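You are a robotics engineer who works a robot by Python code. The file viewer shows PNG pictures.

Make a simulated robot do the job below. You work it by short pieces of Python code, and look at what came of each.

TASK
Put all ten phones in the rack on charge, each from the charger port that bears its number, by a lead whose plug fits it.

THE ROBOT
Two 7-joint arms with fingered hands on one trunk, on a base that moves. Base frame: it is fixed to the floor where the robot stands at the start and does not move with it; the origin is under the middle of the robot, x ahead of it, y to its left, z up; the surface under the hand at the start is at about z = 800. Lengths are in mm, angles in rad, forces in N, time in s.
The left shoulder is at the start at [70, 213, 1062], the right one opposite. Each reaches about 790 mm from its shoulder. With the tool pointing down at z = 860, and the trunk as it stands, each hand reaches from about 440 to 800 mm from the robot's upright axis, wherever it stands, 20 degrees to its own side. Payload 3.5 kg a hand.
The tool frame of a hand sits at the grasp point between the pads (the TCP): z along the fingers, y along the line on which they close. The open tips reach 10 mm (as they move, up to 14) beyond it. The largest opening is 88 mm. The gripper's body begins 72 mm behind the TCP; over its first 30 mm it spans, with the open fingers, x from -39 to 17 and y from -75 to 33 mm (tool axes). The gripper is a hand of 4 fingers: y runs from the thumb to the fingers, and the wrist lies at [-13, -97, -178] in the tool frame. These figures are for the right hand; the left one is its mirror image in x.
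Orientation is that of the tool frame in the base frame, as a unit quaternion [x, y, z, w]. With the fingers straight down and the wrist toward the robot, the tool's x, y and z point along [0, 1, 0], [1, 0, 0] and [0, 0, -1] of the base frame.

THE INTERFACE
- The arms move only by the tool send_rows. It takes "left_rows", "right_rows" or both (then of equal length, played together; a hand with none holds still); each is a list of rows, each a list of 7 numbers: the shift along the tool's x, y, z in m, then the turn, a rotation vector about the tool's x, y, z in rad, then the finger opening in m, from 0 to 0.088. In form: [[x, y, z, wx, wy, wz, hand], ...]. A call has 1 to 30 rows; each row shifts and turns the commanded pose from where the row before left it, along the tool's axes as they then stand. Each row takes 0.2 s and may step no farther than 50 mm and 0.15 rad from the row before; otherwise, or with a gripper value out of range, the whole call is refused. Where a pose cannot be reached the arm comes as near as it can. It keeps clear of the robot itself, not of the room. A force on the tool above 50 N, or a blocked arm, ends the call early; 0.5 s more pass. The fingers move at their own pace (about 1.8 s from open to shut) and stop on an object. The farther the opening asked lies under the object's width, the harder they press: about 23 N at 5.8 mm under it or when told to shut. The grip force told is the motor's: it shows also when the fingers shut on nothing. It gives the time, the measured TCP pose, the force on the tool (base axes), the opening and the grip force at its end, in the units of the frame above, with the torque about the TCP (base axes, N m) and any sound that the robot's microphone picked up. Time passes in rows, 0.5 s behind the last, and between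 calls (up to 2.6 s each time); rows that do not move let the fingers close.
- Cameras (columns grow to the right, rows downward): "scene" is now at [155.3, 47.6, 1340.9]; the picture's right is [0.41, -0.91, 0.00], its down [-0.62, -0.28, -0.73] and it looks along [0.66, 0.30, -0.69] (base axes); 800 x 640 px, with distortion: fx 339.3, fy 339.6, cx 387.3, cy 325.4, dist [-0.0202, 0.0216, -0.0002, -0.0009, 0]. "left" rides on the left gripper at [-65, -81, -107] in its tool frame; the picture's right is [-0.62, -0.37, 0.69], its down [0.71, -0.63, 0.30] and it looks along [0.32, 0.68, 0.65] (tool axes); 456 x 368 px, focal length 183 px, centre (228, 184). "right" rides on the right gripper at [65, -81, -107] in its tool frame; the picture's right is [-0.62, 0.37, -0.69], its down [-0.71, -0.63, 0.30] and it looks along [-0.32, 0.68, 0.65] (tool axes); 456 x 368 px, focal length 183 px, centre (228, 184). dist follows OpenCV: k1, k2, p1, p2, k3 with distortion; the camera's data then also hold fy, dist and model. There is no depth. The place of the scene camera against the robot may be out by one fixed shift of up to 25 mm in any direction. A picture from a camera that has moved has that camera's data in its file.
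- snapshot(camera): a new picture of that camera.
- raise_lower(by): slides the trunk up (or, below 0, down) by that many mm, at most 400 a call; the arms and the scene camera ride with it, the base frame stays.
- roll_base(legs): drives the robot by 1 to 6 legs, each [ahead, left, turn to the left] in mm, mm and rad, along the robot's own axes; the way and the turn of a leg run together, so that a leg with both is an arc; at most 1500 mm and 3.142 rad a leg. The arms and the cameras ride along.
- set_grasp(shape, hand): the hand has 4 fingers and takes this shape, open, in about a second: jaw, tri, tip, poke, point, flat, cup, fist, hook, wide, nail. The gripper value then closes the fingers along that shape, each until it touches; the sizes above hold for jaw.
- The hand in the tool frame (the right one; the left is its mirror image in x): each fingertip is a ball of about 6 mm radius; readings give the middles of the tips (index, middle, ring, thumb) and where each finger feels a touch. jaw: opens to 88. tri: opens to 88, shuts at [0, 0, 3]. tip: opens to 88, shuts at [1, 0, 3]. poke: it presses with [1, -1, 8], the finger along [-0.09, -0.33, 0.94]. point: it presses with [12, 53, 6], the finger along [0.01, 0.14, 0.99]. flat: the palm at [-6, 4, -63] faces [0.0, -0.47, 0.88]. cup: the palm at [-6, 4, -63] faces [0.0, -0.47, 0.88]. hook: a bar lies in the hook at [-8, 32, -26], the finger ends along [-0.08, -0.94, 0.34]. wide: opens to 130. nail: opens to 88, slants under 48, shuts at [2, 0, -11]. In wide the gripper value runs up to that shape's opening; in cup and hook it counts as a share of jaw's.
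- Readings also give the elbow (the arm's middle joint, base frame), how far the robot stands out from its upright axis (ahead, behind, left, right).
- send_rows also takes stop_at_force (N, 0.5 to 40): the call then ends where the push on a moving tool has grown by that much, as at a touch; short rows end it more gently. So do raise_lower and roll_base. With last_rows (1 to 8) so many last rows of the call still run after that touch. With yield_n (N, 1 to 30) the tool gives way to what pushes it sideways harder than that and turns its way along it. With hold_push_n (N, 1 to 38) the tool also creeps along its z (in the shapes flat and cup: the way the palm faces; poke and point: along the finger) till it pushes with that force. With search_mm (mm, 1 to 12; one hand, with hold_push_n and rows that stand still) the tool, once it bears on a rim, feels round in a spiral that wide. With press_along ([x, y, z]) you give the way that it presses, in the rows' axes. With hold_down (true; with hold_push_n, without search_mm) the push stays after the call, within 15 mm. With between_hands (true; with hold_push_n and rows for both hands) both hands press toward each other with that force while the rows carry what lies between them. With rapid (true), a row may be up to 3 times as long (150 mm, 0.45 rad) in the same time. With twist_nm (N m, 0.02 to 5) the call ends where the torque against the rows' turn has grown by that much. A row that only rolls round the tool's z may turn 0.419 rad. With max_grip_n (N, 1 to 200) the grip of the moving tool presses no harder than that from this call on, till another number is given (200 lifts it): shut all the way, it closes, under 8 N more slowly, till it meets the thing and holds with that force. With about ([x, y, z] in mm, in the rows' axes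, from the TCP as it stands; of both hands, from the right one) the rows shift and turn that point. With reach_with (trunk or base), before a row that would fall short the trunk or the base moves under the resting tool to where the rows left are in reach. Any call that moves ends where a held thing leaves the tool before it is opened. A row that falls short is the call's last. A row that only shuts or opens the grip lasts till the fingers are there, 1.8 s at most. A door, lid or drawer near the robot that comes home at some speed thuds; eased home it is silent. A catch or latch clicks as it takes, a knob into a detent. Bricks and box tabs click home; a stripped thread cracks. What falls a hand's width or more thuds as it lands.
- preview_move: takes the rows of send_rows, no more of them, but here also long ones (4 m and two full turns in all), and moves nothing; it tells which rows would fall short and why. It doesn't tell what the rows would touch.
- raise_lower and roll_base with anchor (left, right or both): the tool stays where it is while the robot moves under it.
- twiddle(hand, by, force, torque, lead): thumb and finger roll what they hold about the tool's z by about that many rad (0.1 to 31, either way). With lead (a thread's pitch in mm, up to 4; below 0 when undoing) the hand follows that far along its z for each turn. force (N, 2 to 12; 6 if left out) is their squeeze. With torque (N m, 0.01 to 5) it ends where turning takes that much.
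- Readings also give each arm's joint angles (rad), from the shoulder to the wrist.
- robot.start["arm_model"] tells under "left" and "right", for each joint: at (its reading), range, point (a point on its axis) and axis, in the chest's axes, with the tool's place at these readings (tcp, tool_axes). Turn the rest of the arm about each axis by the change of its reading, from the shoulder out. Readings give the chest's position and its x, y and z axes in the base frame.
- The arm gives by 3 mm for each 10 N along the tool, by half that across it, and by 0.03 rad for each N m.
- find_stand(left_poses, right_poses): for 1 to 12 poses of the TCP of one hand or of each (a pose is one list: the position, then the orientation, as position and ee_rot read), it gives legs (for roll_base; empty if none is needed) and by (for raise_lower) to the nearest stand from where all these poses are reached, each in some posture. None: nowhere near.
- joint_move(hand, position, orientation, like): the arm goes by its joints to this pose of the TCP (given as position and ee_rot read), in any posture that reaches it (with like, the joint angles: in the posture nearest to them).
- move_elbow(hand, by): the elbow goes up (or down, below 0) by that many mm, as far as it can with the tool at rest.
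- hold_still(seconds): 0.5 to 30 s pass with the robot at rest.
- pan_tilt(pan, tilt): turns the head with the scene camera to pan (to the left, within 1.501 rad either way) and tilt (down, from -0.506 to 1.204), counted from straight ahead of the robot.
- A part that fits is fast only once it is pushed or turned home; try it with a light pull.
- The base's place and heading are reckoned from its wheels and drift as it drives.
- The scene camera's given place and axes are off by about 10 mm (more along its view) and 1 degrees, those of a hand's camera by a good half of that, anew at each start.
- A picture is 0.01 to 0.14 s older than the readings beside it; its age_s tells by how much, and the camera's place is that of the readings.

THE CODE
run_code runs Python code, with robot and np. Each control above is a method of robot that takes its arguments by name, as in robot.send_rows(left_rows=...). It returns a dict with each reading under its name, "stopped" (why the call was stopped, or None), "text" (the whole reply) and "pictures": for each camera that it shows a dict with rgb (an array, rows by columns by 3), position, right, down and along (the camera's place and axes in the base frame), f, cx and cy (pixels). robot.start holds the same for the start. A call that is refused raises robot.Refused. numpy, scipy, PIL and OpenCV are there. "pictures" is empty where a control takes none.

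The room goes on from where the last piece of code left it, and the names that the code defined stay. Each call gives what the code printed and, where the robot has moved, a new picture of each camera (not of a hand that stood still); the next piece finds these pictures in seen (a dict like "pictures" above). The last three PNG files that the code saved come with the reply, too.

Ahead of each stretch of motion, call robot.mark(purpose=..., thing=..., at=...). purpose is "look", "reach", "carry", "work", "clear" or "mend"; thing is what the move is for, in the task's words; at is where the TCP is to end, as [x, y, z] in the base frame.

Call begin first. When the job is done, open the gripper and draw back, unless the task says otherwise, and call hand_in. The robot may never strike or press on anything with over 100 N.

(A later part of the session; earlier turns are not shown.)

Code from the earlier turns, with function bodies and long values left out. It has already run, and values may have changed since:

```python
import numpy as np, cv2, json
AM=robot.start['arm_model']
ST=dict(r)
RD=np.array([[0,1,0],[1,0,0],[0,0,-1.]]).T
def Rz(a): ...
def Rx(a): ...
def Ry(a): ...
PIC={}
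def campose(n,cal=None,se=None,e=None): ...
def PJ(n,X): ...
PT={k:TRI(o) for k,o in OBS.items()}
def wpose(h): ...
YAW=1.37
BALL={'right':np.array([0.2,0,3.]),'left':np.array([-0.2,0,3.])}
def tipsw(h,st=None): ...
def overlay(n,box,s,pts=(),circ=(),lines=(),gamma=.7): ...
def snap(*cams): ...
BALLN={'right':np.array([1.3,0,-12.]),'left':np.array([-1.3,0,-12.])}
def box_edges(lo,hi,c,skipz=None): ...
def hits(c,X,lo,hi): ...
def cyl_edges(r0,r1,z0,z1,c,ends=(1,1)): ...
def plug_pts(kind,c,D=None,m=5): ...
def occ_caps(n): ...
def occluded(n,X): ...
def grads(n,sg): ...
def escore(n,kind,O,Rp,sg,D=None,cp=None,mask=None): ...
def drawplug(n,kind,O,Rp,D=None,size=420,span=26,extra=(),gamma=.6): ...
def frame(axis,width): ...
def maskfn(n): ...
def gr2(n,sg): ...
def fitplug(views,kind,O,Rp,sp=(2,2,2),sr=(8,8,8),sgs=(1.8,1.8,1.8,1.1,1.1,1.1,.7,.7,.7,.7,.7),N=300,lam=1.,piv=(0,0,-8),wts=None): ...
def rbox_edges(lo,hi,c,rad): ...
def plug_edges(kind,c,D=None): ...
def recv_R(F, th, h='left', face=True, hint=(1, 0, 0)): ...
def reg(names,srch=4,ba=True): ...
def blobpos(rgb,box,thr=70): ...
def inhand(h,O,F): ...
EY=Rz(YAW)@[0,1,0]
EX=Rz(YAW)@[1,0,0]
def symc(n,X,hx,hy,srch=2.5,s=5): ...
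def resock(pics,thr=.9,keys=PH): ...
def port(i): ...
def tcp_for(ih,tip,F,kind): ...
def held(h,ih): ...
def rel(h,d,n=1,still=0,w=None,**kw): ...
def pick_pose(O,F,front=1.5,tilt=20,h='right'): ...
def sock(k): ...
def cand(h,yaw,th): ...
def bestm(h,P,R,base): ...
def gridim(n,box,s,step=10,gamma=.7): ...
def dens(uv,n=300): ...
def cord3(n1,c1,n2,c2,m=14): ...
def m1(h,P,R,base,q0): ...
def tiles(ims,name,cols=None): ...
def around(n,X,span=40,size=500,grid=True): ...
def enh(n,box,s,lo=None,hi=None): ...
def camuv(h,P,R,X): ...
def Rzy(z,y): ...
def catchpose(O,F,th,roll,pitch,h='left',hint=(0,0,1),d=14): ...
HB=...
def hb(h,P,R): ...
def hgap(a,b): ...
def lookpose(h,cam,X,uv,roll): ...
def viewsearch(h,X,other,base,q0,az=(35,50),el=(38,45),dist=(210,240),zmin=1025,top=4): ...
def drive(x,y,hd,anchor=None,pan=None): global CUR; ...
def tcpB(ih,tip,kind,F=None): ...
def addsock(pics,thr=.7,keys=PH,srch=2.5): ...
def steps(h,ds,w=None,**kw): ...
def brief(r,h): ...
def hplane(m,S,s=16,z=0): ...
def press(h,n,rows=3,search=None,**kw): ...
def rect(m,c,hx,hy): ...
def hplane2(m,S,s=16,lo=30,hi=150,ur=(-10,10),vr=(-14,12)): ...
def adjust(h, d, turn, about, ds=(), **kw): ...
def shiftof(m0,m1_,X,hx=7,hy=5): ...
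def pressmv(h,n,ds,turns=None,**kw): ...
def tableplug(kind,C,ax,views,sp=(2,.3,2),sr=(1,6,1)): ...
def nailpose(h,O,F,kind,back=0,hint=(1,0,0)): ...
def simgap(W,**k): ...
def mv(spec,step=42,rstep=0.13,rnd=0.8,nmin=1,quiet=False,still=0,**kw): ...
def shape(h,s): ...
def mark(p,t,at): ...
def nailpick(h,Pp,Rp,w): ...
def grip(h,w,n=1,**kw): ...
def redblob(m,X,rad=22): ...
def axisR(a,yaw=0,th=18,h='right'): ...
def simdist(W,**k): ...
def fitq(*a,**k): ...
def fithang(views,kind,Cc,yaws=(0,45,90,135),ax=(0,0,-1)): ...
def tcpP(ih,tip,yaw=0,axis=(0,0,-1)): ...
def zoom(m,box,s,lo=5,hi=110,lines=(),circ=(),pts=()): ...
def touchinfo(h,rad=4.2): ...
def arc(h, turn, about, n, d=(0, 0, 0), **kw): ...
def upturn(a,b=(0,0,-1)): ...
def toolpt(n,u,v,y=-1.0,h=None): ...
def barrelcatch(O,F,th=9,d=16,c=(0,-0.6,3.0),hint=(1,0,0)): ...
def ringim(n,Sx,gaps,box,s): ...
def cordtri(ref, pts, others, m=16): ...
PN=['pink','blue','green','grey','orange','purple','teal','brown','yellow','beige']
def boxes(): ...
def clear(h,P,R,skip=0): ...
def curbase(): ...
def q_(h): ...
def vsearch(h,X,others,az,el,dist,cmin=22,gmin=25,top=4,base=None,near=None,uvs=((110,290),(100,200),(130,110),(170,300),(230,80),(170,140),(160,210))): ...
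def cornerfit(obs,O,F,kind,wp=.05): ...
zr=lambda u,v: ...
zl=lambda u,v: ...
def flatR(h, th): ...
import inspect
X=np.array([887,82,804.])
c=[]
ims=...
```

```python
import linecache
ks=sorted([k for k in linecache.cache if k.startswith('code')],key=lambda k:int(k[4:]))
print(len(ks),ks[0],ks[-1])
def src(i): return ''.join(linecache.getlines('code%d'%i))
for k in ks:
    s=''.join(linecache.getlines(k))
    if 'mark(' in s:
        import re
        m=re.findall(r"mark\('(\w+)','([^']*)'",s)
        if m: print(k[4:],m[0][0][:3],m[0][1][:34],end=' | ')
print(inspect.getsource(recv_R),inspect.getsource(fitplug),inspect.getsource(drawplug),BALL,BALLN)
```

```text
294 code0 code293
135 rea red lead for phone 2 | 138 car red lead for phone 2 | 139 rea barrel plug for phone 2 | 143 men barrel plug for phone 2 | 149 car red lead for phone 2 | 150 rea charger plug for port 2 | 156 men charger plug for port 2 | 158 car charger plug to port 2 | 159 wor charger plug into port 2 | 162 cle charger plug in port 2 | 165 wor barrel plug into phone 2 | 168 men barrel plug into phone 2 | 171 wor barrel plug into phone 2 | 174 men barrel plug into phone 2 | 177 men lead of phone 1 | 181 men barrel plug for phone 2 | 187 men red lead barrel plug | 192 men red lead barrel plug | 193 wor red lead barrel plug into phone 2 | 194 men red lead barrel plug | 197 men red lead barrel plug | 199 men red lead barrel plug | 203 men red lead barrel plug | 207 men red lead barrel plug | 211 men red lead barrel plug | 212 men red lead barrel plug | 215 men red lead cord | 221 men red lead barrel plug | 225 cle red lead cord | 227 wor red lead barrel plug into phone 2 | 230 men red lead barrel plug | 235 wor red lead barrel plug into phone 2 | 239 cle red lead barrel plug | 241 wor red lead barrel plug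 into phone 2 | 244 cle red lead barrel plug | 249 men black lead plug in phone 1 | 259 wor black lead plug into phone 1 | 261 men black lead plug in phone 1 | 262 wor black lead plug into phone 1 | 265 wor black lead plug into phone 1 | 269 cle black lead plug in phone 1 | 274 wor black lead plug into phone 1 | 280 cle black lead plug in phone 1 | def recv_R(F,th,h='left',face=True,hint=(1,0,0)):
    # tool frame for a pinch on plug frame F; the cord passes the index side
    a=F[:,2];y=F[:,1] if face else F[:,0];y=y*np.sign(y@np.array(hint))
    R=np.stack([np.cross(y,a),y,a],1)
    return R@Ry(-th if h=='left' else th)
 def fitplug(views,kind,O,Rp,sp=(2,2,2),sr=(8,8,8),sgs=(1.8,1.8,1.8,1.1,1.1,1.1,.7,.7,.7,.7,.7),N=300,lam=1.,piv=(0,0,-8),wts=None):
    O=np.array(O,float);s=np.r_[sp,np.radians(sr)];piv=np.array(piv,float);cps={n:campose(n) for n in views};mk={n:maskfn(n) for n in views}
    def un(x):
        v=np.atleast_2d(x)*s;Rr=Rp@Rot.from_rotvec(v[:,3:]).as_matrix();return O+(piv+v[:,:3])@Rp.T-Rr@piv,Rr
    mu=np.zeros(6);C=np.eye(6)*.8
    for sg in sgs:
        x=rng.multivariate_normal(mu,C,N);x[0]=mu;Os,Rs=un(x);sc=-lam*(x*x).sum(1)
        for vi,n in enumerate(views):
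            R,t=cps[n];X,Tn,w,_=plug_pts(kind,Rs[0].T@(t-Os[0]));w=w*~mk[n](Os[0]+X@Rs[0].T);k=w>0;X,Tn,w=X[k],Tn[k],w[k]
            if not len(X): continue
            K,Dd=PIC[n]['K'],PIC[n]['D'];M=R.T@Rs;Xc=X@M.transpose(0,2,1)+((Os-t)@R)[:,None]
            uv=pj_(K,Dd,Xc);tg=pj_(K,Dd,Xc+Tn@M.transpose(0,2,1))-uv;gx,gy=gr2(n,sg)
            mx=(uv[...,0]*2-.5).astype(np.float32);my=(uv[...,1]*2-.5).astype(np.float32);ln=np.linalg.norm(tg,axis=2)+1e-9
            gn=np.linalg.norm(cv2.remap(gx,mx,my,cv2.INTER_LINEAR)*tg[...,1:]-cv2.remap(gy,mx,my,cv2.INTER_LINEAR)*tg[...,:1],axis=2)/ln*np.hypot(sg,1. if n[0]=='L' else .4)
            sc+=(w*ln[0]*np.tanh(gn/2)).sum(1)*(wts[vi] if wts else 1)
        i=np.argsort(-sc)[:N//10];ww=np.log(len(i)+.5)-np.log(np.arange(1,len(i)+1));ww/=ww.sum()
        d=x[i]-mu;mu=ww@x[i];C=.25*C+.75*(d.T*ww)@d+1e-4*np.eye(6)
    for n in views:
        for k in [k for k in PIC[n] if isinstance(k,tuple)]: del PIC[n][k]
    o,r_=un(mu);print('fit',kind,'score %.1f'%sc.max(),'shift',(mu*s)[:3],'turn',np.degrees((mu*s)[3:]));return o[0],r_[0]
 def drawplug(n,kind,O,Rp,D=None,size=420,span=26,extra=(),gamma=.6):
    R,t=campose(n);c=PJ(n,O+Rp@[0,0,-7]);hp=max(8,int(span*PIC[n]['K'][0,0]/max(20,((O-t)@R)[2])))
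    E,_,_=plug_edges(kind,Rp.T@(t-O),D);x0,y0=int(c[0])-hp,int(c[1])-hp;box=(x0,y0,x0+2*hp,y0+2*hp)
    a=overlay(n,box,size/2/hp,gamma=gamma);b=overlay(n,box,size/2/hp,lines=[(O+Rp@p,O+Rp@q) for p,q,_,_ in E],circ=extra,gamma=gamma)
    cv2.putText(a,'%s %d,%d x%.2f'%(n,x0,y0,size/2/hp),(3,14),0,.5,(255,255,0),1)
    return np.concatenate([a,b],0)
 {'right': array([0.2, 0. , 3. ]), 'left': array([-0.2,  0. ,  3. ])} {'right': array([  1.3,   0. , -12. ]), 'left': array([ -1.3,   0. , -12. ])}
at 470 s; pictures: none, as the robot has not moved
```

```python
out=''
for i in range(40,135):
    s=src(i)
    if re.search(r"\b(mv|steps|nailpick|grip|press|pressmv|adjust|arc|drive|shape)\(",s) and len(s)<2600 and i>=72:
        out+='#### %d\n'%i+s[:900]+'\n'
print(out[:15500])
```

```text
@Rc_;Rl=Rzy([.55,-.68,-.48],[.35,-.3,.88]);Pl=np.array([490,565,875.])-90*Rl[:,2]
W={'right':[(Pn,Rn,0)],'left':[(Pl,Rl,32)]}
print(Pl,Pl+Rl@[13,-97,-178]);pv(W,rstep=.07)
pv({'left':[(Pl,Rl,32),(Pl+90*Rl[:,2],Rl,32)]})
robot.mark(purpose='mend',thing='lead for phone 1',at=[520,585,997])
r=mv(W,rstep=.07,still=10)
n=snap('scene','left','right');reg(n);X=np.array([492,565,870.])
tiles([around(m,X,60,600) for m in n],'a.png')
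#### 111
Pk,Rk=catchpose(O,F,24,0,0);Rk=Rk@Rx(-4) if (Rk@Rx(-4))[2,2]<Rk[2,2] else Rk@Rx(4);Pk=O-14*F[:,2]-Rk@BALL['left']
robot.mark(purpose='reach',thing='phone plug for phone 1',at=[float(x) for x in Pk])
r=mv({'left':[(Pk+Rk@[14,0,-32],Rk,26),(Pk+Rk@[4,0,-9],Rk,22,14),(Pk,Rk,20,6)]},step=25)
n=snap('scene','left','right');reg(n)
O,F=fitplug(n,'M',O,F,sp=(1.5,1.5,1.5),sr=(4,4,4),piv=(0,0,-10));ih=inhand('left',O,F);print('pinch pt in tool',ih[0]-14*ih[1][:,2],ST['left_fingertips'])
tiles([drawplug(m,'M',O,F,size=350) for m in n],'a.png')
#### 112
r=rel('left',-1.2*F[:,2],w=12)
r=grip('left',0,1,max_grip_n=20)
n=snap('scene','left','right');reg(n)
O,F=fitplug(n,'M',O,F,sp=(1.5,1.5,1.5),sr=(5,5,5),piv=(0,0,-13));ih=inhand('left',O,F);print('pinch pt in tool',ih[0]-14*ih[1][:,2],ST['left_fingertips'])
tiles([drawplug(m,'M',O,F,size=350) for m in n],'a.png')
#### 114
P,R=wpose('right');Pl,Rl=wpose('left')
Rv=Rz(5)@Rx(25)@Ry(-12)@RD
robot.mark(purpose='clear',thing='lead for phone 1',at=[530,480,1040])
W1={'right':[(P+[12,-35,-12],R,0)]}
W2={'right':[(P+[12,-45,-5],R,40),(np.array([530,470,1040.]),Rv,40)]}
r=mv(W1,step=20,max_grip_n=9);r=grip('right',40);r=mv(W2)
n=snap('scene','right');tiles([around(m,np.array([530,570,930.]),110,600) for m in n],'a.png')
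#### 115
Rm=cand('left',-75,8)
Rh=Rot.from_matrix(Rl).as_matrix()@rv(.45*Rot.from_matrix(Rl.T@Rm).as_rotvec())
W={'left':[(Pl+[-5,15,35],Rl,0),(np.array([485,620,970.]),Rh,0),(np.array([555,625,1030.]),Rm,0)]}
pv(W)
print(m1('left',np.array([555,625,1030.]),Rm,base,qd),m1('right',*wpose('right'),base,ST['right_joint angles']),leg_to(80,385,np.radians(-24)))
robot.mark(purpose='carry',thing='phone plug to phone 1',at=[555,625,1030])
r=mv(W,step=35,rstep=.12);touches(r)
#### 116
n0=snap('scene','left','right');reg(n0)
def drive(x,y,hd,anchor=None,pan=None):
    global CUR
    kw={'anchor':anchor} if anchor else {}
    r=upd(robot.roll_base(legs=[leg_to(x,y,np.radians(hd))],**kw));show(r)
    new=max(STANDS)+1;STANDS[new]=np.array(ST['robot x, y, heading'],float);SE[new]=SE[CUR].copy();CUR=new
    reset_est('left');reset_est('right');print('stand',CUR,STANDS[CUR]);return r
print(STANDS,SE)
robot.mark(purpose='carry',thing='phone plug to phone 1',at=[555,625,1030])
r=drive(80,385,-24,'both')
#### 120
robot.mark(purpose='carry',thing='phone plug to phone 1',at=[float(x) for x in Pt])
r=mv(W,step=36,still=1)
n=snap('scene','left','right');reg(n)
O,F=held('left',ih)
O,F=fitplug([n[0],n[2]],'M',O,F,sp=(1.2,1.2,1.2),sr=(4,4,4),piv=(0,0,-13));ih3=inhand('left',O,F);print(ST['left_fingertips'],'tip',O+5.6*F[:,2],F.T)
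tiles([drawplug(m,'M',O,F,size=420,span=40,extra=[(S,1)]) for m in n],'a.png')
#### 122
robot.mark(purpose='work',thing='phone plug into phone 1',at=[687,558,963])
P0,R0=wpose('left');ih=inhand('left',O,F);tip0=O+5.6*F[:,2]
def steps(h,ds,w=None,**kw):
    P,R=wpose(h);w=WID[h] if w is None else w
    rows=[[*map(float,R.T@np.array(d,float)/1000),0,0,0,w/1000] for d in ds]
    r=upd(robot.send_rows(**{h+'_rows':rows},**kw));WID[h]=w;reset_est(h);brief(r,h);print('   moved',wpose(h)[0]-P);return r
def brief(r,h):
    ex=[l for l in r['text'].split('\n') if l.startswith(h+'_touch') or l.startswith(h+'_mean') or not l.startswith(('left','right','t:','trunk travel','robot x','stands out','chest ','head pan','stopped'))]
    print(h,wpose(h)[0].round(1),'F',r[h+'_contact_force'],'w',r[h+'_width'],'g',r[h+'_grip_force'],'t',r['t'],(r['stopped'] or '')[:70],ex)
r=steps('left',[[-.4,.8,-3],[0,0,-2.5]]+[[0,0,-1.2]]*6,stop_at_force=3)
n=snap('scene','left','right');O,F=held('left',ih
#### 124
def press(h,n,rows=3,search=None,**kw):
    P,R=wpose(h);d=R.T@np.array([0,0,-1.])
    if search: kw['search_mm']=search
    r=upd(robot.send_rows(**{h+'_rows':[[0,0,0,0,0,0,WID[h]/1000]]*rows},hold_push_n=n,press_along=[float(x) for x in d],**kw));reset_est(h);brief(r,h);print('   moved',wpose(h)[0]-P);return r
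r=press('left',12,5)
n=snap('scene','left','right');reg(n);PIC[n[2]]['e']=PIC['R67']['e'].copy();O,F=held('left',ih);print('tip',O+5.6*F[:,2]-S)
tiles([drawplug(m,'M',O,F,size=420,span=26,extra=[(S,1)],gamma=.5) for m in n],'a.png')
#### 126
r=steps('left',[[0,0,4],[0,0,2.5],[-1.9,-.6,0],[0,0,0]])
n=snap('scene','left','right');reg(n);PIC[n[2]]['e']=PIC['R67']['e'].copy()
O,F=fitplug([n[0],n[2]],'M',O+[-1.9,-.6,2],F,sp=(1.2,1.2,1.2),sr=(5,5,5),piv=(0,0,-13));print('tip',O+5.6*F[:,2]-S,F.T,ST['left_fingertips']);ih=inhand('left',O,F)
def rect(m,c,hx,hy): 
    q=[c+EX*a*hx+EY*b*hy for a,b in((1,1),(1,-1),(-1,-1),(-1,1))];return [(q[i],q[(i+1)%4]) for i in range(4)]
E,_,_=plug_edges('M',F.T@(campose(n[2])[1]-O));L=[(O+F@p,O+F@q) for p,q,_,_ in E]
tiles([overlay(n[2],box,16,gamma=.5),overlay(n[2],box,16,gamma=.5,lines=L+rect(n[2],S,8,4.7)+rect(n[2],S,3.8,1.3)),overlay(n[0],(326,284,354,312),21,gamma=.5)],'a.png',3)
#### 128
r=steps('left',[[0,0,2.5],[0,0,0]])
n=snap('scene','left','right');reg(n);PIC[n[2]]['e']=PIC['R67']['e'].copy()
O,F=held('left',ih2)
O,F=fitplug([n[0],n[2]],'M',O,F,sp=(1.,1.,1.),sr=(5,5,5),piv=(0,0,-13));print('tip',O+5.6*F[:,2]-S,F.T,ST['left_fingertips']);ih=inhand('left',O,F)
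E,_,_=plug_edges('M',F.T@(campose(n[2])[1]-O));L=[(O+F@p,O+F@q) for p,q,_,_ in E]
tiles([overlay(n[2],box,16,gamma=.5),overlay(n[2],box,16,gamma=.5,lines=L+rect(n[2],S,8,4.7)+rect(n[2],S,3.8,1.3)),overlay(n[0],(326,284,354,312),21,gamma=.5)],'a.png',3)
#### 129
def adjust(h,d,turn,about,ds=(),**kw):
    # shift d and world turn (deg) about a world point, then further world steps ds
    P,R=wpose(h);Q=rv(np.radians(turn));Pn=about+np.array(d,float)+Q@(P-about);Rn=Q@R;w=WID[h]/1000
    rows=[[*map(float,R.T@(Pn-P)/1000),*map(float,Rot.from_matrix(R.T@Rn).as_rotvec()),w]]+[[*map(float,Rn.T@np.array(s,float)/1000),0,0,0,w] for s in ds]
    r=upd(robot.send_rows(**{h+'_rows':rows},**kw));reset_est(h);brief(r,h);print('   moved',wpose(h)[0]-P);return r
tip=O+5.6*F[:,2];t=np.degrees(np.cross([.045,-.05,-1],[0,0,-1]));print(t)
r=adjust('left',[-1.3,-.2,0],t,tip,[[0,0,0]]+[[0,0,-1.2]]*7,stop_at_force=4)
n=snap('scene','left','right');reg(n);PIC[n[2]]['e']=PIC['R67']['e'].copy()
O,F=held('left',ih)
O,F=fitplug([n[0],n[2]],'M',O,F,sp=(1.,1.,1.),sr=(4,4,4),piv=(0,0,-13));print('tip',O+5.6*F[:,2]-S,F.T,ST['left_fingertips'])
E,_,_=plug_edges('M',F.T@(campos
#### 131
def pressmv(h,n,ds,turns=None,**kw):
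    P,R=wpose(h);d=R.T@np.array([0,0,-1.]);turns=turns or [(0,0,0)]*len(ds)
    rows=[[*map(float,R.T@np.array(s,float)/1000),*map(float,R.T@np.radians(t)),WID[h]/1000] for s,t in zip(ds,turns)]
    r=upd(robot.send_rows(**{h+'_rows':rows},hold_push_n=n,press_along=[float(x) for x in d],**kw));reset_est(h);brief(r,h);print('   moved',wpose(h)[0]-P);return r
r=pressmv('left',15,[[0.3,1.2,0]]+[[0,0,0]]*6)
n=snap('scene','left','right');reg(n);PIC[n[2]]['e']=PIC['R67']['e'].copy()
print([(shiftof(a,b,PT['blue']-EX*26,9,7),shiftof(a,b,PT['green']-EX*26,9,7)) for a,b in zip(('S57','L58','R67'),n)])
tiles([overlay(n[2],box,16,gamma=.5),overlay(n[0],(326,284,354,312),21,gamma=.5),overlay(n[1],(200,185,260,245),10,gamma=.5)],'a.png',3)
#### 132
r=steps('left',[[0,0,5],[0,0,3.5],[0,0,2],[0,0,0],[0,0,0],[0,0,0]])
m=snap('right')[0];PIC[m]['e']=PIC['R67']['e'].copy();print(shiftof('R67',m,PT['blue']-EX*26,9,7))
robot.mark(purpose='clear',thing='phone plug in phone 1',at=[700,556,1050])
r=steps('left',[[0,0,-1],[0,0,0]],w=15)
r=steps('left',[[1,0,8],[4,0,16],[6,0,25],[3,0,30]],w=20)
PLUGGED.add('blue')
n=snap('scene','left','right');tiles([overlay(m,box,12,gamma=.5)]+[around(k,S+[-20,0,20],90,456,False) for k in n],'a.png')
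at 470 s; pictures: none, as the robot has not moved
```

```python
out=''
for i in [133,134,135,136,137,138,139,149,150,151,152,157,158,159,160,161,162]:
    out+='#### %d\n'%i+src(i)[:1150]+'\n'
print(out[:15800])
```

```text
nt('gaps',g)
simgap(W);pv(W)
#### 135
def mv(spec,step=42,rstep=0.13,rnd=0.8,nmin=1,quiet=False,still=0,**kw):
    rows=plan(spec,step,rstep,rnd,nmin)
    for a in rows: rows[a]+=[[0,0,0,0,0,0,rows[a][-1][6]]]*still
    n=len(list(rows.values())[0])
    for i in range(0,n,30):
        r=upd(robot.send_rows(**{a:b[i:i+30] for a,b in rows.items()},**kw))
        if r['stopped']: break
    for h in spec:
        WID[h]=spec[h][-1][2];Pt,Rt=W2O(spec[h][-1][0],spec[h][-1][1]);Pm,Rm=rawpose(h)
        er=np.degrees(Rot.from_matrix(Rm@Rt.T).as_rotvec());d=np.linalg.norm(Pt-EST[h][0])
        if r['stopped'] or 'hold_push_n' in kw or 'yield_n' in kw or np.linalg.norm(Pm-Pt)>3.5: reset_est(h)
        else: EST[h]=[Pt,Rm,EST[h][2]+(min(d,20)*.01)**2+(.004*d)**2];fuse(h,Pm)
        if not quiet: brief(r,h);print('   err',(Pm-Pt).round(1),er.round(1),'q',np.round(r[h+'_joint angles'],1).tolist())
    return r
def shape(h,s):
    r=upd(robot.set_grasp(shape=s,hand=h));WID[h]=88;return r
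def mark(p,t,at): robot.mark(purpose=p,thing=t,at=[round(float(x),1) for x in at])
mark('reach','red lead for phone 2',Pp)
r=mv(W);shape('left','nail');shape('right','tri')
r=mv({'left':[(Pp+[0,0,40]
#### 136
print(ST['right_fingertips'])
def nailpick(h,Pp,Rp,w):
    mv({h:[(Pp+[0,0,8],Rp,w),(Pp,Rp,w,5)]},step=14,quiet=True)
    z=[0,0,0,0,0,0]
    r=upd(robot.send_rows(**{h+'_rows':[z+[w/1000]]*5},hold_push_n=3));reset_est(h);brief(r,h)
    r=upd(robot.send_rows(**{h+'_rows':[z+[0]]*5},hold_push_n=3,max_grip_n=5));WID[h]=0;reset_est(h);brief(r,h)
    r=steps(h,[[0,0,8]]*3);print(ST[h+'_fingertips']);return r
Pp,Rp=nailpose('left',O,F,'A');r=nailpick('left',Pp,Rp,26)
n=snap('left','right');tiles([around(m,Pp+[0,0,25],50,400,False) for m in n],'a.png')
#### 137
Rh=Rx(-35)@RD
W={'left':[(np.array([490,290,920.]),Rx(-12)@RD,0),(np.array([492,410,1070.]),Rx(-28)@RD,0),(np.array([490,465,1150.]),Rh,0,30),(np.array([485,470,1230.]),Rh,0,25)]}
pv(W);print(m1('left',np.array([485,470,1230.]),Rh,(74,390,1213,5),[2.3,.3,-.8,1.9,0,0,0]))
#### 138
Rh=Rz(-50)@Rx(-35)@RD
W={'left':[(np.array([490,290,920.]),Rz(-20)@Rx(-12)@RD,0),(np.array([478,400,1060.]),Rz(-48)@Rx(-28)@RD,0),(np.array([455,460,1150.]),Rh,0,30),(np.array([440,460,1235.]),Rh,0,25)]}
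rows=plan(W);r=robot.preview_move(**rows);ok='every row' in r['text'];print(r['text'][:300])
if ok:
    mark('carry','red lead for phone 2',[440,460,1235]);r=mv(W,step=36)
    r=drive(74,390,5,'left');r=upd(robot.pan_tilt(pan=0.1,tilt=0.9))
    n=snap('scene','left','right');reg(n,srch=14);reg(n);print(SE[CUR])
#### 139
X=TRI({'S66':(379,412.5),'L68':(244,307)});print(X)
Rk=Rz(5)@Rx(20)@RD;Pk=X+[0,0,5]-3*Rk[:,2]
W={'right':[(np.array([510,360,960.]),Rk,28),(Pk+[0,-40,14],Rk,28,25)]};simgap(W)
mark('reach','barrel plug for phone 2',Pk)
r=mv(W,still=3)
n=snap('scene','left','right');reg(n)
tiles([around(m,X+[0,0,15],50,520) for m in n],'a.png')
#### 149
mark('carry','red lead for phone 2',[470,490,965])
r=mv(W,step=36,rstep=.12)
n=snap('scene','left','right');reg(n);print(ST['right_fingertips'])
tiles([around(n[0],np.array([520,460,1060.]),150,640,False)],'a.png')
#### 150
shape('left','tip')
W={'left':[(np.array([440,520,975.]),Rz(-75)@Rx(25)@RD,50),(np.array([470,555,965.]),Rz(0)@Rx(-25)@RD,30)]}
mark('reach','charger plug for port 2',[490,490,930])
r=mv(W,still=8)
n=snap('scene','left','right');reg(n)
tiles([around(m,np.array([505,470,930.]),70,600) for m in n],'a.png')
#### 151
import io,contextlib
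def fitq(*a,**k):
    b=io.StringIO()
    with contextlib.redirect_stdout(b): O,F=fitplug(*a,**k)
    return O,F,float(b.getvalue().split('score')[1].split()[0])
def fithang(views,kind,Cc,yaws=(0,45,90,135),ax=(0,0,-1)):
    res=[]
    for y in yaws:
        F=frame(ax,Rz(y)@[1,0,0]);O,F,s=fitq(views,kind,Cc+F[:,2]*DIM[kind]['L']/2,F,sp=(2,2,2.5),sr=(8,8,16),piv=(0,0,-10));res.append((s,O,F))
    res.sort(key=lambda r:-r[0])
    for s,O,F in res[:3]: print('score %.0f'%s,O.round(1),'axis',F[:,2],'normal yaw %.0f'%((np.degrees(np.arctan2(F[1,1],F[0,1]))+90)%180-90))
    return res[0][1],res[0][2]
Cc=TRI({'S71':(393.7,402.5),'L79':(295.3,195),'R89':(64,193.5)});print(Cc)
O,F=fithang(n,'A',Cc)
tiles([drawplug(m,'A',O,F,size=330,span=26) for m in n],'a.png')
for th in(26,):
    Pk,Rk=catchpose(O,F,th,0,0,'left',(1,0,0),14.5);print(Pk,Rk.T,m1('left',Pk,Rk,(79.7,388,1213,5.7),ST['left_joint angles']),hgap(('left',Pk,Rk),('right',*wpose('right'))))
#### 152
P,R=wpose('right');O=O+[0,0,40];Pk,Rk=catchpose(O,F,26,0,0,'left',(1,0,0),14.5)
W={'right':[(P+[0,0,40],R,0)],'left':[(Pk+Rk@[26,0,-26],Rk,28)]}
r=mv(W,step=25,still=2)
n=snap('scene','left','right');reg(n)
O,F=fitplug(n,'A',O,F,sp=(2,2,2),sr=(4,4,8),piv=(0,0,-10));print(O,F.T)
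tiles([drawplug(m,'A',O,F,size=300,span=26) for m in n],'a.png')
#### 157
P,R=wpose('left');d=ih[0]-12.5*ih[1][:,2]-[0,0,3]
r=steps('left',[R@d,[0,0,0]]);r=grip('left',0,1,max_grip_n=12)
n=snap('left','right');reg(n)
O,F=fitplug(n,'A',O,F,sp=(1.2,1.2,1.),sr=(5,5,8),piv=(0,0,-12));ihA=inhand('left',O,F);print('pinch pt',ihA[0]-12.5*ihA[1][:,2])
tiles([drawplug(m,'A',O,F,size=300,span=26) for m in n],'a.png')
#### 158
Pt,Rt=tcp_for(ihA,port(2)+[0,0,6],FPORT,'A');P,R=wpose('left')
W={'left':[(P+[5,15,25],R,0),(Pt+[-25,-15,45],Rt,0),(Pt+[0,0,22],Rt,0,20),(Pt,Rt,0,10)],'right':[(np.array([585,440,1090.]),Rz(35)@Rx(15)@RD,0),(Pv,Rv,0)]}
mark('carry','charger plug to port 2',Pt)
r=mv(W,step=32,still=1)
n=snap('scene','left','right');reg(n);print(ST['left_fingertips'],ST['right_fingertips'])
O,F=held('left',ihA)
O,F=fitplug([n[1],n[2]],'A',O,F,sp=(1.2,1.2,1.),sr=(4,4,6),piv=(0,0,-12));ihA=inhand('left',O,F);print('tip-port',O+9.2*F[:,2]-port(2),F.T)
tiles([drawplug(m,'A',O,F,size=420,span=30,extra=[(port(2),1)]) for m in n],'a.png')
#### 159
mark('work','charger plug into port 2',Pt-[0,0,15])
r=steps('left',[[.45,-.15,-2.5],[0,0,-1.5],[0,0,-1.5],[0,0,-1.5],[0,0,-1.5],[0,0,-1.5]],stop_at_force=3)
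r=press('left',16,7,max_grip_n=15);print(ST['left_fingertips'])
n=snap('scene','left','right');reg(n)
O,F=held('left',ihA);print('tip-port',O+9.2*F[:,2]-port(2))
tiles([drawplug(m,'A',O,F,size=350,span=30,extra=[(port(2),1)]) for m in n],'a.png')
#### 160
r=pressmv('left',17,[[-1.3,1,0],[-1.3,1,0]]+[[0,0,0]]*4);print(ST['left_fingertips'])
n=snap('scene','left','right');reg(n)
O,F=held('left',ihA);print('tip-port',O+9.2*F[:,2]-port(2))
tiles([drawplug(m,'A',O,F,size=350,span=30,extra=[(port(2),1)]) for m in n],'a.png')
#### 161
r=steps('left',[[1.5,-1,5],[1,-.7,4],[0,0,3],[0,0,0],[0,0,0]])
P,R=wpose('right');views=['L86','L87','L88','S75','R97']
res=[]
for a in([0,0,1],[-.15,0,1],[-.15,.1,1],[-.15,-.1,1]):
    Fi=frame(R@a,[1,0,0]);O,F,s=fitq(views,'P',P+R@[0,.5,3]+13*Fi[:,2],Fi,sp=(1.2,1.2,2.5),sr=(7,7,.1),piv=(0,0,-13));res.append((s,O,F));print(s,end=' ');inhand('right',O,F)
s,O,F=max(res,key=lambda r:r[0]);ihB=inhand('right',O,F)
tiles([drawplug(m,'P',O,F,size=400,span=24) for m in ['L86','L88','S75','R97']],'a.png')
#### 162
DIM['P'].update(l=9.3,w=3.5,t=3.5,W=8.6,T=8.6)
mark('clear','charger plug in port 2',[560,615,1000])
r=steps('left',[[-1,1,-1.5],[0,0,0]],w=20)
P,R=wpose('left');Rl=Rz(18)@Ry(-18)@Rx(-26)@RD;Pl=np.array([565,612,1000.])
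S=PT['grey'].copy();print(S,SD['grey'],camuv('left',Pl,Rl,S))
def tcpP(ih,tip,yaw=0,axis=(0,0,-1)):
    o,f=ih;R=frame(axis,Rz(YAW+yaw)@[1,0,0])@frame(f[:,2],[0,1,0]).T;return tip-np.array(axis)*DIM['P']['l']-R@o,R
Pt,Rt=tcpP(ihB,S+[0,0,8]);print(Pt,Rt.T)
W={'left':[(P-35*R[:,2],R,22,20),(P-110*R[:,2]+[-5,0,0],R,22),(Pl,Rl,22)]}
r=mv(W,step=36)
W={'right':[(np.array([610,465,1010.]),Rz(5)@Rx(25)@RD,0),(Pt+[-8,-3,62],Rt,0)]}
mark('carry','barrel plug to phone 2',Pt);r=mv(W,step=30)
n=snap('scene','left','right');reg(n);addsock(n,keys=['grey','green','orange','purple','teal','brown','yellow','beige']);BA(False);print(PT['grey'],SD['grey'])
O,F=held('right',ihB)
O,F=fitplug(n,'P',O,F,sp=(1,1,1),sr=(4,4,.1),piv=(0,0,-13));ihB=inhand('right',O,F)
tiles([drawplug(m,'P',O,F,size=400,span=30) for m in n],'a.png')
at 470 s; pictures: none, as the robot has not moved
```

```python
print({k:PT[k].round(1).tolist() for k in PN}); print(np.array(AM['right']['range']).round(2).tolist())
def mg(h,P,R,b):
    s=bestm(h,np.array(P,float),R,b);return round(s[0]['margin'],2) if s else -1
for b in [(80,388,1209,5.7),(70,400,1209,15),(70,400,1209,22),(50,440,1209,15),(80,330,1209,20)]:
    print(b)
    print('  R phones',[mg('right',PT[k]+[0,0,17],flatR('right',10),b) for k in('pink','green','purple','yellow','beige')],
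          'L ports',[mg('left',port(i)+[0,0,17],Rz(YAW)@RD@Ry(-10),b) for i in(3,6,10)],
          'R pickB',[mg('right',[x,270,799],RD,b) for x in(311,336,438,515)],'L pickA',[mg('left',[x,620,799],RD,b) for x in(303,328,429,506)])
```

```text
{'pink': [685.0, 586.2, 964.2], 'blue': [685.9, 556.4, 948.0], 'green': [686.6, 526.4, 970.1], 'grey': [687.7, 496.5, 920.7], 'orange': [688.1, 466.4, 958.2], 'purple': [688.7, 436.3, 952.1], 'teal': [689.5, 406.5, 968.2], 'brown': [691.5, 377.4, 922.6], 'yellow': [690.7, 346.6, 944.1], 'beige': [691.6, 316.5, 962.3]}
[[-1.15, 2.97], [-0.4, 2.57], [-2.57, 2.57], [0.03, 2.51], [-1.47, 1.47], [-2.01, 2.01], [-3.0, 3.0]]
(80, 388, 1209, 5.7)
Traceback (most recent call last):
  File "code296", line 7, in <module>
    'L ports',[mg('left',port(i)+[0,0,17],Rz(YAW)@RD@Ry(-10),b) for i in(3,6,10)],
                         ~~~~^^^
  File "code46", line 14, in port
    c=row();return c[0]+c[1]*(i-1)+EX*28.75-EY*.35
TypeError: 'list' object is not callable
at 470 s; pictures: none, as the robot has not moved
```

```python
s=src(45);i=s.index('def row(');j=[m.start() for m in re.finditer(r'\n\S',s[i:])][0];print(s[i:i+j]);exec(s[i:i+j].replace('def row(','def row_('))
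def port(i):
    c=row_();return c[0]+c[1]*(i-1)+EX*28.75-EY*.35
print(port(1),port(2),port(10),EX,EY)
for b in [(80,388,1209,5.7),(70,400,1209,15),(70,400,1209,22),(50,440,1209,15),(80,330,1209,20)]:
    print(b)
    print('  R phones',[mg('right',PT[k]+[0,0,17],flatR('right',10),b) for k in('pink','green','purple','yellow','beige')],
          'L ports',[mg('left',port(i)+[0,0,17],Rz(YAW)@RD@Ry(-10),b) for i in(3,6,10)],
          'R pickB',[mg('right',[x,270,799],RD,b) for x in(311,336,438,515)],'L pickA',[mg('left',[x,620,799],RD,b) for x in(303,328,429,506)])
```

```text
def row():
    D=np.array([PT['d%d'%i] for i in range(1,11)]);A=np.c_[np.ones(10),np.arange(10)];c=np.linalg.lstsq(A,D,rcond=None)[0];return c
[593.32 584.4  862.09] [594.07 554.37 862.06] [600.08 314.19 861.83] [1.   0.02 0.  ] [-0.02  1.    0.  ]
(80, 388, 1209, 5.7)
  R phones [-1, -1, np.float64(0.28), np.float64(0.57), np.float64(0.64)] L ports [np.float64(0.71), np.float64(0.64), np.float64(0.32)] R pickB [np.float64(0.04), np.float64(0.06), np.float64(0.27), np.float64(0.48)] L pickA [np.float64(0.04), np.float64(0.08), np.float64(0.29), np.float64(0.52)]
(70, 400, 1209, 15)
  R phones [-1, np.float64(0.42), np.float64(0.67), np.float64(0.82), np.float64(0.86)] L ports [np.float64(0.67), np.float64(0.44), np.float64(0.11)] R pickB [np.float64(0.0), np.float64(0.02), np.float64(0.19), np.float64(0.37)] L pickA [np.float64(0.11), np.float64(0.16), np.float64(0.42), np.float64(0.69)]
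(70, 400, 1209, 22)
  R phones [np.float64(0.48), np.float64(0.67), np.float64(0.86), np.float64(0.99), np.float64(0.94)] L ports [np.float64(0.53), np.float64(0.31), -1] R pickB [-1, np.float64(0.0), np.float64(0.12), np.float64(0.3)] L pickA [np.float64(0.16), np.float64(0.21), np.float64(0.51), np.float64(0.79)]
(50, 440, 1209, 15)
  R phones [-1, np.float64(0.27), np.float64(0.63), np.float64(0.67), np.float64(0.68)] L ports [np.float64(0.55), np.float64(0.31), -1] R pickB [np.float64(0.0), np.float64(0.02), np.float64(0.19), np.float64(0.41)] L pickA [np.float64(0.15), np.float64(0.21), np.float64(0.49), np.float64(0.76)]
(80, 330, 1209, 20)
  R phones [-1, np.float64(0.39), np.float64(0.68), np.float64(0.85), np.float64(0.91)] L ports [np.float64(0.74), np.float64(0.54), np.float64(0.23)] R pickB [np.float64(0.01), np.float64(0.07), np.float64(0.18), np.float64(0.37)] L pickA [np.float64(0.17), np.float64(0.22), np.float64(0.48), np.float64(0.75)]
at 470 s; pictures: none, as the robot has not moved
```

```python
n=snap('scene','left','right');reg(n)
X=PT['pink']+[0,-20,0]
tiles([around(m,X,90,640) for m in n],'a.png')
```

```text
snap ['S104', 'L160', 'R175']
{'S104': (24, array([-0.2,  0. , -0.1, -0.5, -1.3,  0.5])), 'L160': (5, array([ 0. ,  0.5, -0.2, -0.6,  0.4,  0.3])), 'R175': (0, array([0., 0., 0., 0., 0., 0.]))}
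at 470 s; pictures: a.png
```

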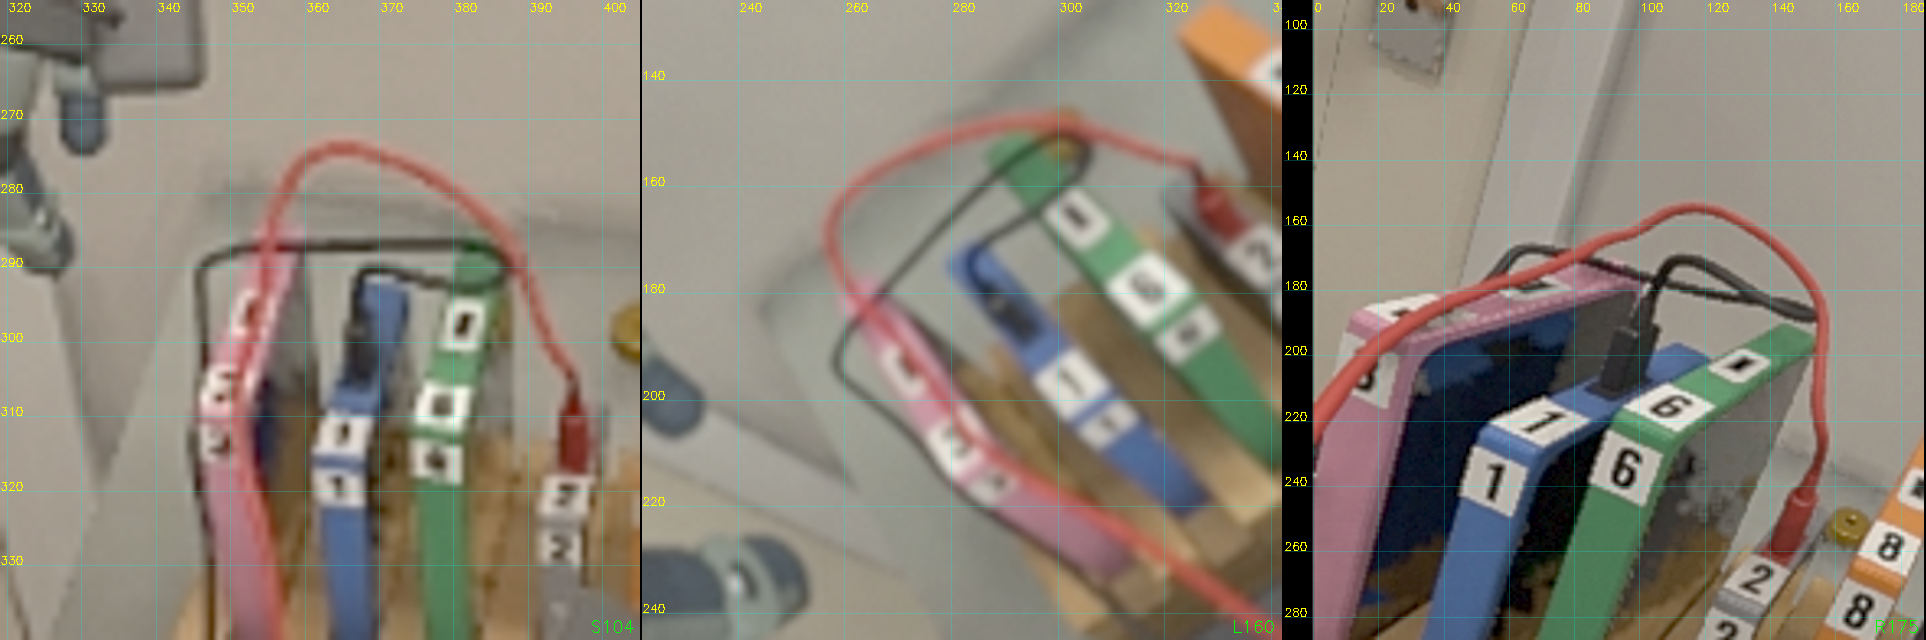

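```python
b=(70,375,1209,21)
for h,P,sg in(('left',[440,500,1230],1),('right',[480,420,1230],-1)):
    print(h)
    for tilt in(0,25,45,65):
        print(' tilt',tilt,[(yaw,pit,float(mg(h,P,Rz(yaw)@Ry(-pit)@Rx(sg*tilt)@RD,b))) for yaw in((-40,0,40) if h=='left' else(0,40,80)) for pit in(0,30)])
```

```text
left
 tilt 0 [(-40, 0, 0.53), (-40, 30, 0.2), (0, 0, 0.3), (0, 30, 0.09), (40, 0, 0.09), (40, 30, 0.0)]
 tilt 25 [(-40, 0, 0.37), (-40, 30, 0.04), (0, 0, 0.12), (0, 30, 0.03), (40, 0, -1.0), (40, 30, -1.0)]
 tilt 45 [(-40, 0, 0.24), (-40, 30, -1.0), (0, 0, 0.02), (0, 30, -1.0), (40, 0, -1.0), (40, 30, -1.0)]
 tilt 65 [(-40, 0, 0.1), (-40, 30, -1.0), (0, 0, -1.0), (0, 30, -1.0), (40, 0, -1.0), (40, 30, -1.0)]
right
 tilt 0 [(0, 0, 0.06), (0, 30, 0.0), (40, 0, 0.26), (40, 30, -1.0), (80, 0, 0.45), (80, 30, 0.2)]
 tilt 25 [(0, 0, 0.01), (0, 30, -1.0), (40, 0, 0.1), (40, 30, -1.0), (80, 0, 0.27), (80, 30, -1.0)]
 tilt 45 [(0, 0, -1.0), (0, 30, -1.0), (40, 0, 0.02), (40, 30, -1.0), (80, 0, 0.07), (80, 30, -1.0)]
 tilt 65 [(0, 0, -1.0), (0, 30, -1.0), (40, 0, 0.0), (40, 30, -1.0), (80, 0, -1.0), (80, 30, -1.0)]
at 470 s; pictures: none, as the robot has not moved
```

```python
def holdR(az,el,up=1):
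    z=np.array([np.cos(np.radians(el))*np.cos(np.radians(az)),np.cos(np.radians(el))*np.sin(np.radians(az)),np.sin(np.radians(el))])
    x=np.array([0,0,float(up)]);x-=z*(x@z);x/=np.linalg.norm(x);return np.stack([x,np.cross(z,x),z],1)
for h,P,up in(('left',[480,500,1230],1),('right',[480,420,1230],-1)):
    print(h)
    for el in(0,-25,-45):
        print(' el',el,[(az,float(mg(h,P,holdR(az,el,up),b))) for az in((-100,-70,-40,-10,20) if h=='left' else(20,50,80,110,140))])
```

```text
left
 el 0 [(-100, -1.0), (-70, 0.5), (-40, 0.23), (-10, 0.06), (20, -1.0)]
 el -25 [(-100, -1.0), (-70, 0.58), (-40, 0.54), (-10, 0.27), (20, 0.14)]
 el -45 [(-100, -1.0), (-70, 0.43), (-40, 0.51), (-10, 0.5), (20, 0.36)]
right
 el 0 [(20, -1.0), (50, 0.0), (80, 0.2), (110, 0.5), (140, -1.0)]
 el -25 [(20, -1.0), (50, 0.13), (80, 0.24), (110, 0.44), (140, -1.0)]
 el -45 [(20, 0.11), (50, 0.33), (80, 0.4), (110, 0.34), (140, -1.0)]
at 470 s; pictures: none, as the robot has not moved
```

```python
P,R=wpose('left');print(R.T)
Rs_=Rz(YAW)@RD@Ry(-6)
def tcpball(h,X,R): return np.array(X,float)-R@BALL[h]
W={'left':[(tcpball('left',[658,606,1000],Rs_),Rs_,2),(tcpball('left',[668,598,973],Rs_),Rs_,1,14),(tcpball('left',[668,593,972],Rs_),Rs_,1,8),(tcpball('left',[668,577,972],Rs_),Rs_,1,6)]}
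mark('clear','red cord off the socket of phone 3',W['left'][-1][0])
r=mv(W,step=30,rnd=.3)
n=snap('scene','left','right');reg(n)
tiles([around(m,PT['pink']+[-5,-15,0],60,640,False) for m in n],'a.png')
```

```text
[[-0.08  0.99 -0.11]
 [ 1.    0.08  0.05]
 [ 0.06 -0.11 -0.99]]
left [667.7 591.9 971.8] F [-1.0, 19.5, 3.8] w 0.0 g 7.6 t 472.3  ['left_touch: [[-1.5, 6.7, 9.0], -, -, -]']
   err [-0.3 14.3 -3.2] [ 1.2 -0.1  0.9] q [2.1, 0.3, 0.6, 1.6, 0.5, 0.1, -0.3]
snap ['S105', 'L161', 'R176']
{'S105': (24, array([-0.2,  0. , -0.1, -0.3, -1.3,  0.3])), 'L161': (2, array([ 0.3,  0.2, -0.4, -0.4,  0.4, -0.1])), 'R176': (0, array([0., 0., 0., 0., 0., 0.]))}
at 472 s; pictures: scene, right, left, a.png
```

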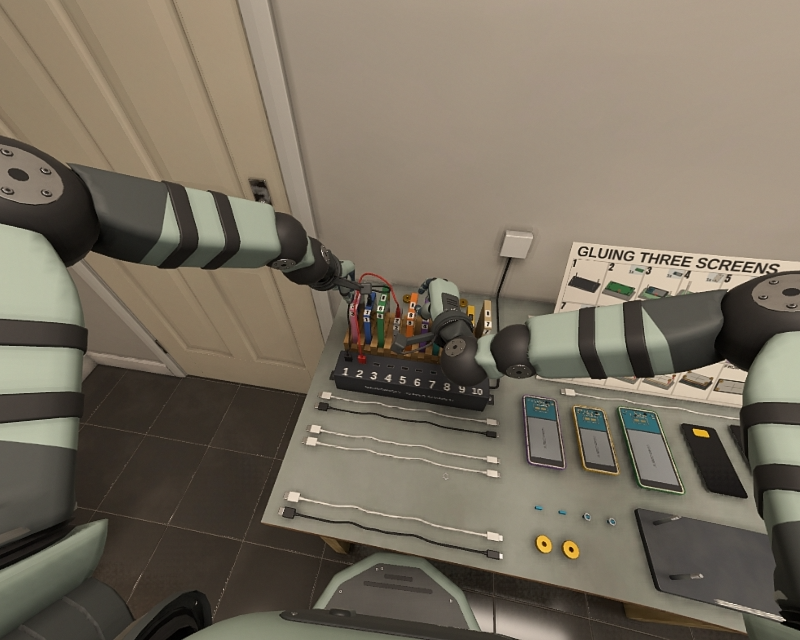

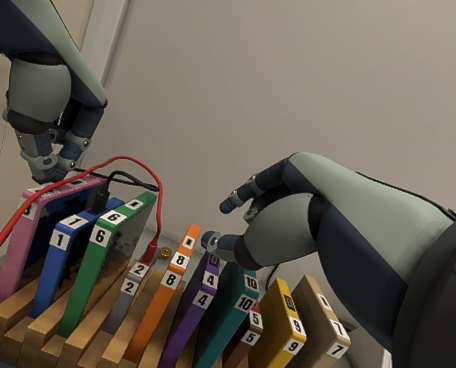

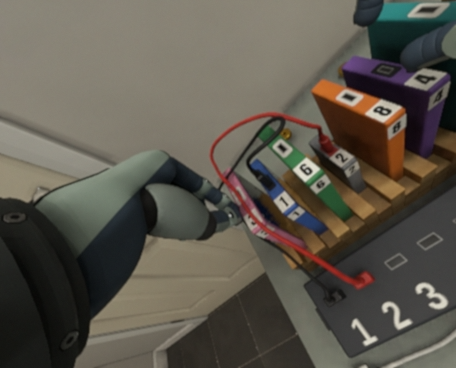

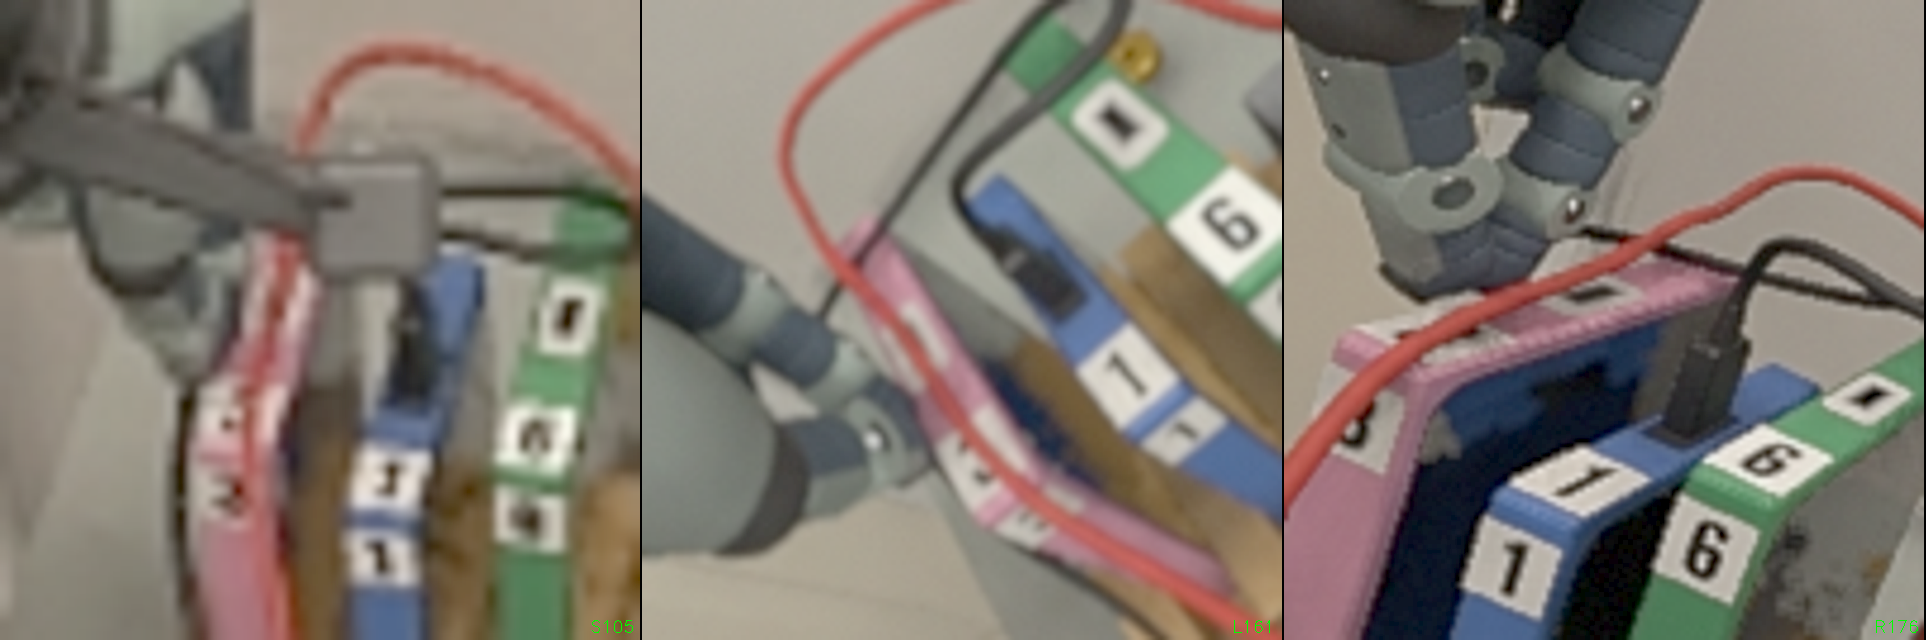

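```python
mark('mend','red cord off the socket of phone 3',[668,577,977])
r=steps('left',[[0,9,0],[0,8,1],[0,1,1.5],[0,0,0]],w=1)
P,R=wpose('left');print(tipsw('left')[[0,3]])
```

```text
left [668.2 596.5 974.7] F [-0.1, -0.6, -0.5] w 0.0 g 7.2 t 473.4  []
   moved [1.11 4.42 2.43]
[[672.98 594.63 970.56]
 [665.74 597.15 972.92]]
at 473 s; pictures: scene, right, left
```

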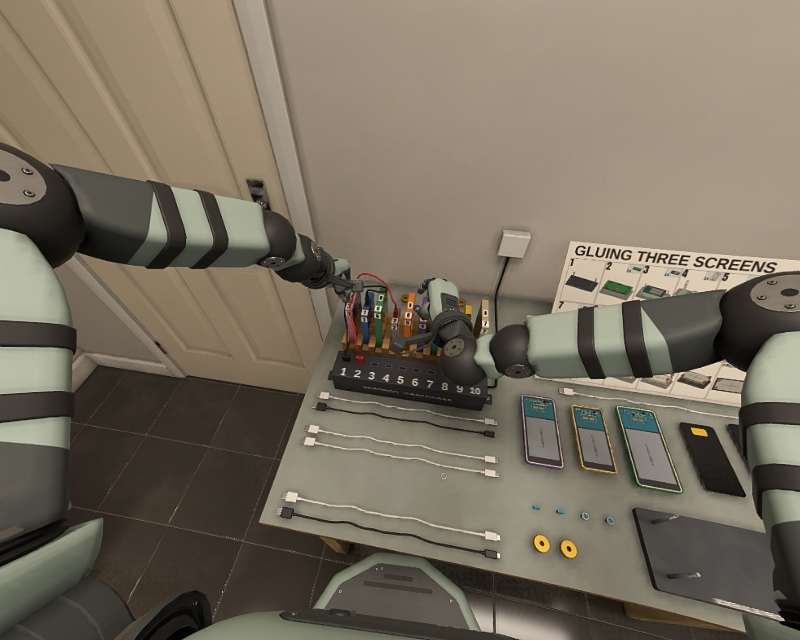

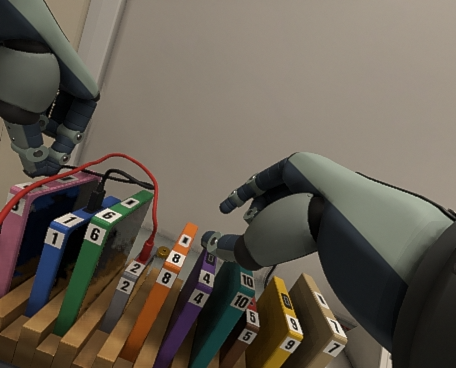

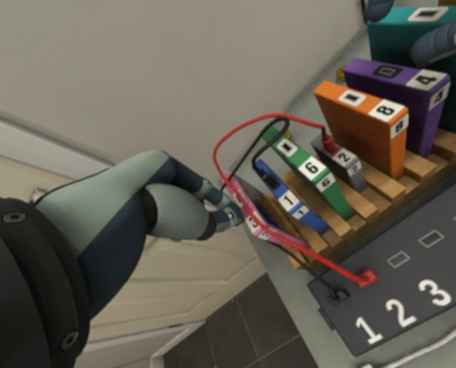

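```python
r=steps('left',[[0,-1,3],[0,-5,0],[0,-6,0],[0,-6,0],[0,-4,-.5]],stop_at_force=3)
n=snap('scene','left','right');reg(n);print(tipsw('left')[[0,3]])
tiles([around(m,PT['pink']+[-5,-15,0],60,640,False) for m in n],'a.png')
```

```text
left [666.9 573.9 977.5] F [0.2, -0.1, 0.5] w 0.0 g 7.3 t 475.0  []
   moved [ -1.2  -22.59   2.8 ]
snap ['S106', 'L162', 'R177']
{'S106': (24, array([-0.2,  0.1,  0. , -0.4, -1.1,  0.5])), 'L162': (3, array([ 0.2, -0.3,  0. ,  0.2,  0.1, -0.3])), 'R177': (0, array([0., 0., 0., 0., 0., 0.]))}
[[671.48 572.14 973.2 ]
 [664.23 574.65 975.56]]
at 475 s; pictures: scene, left, a.png
```

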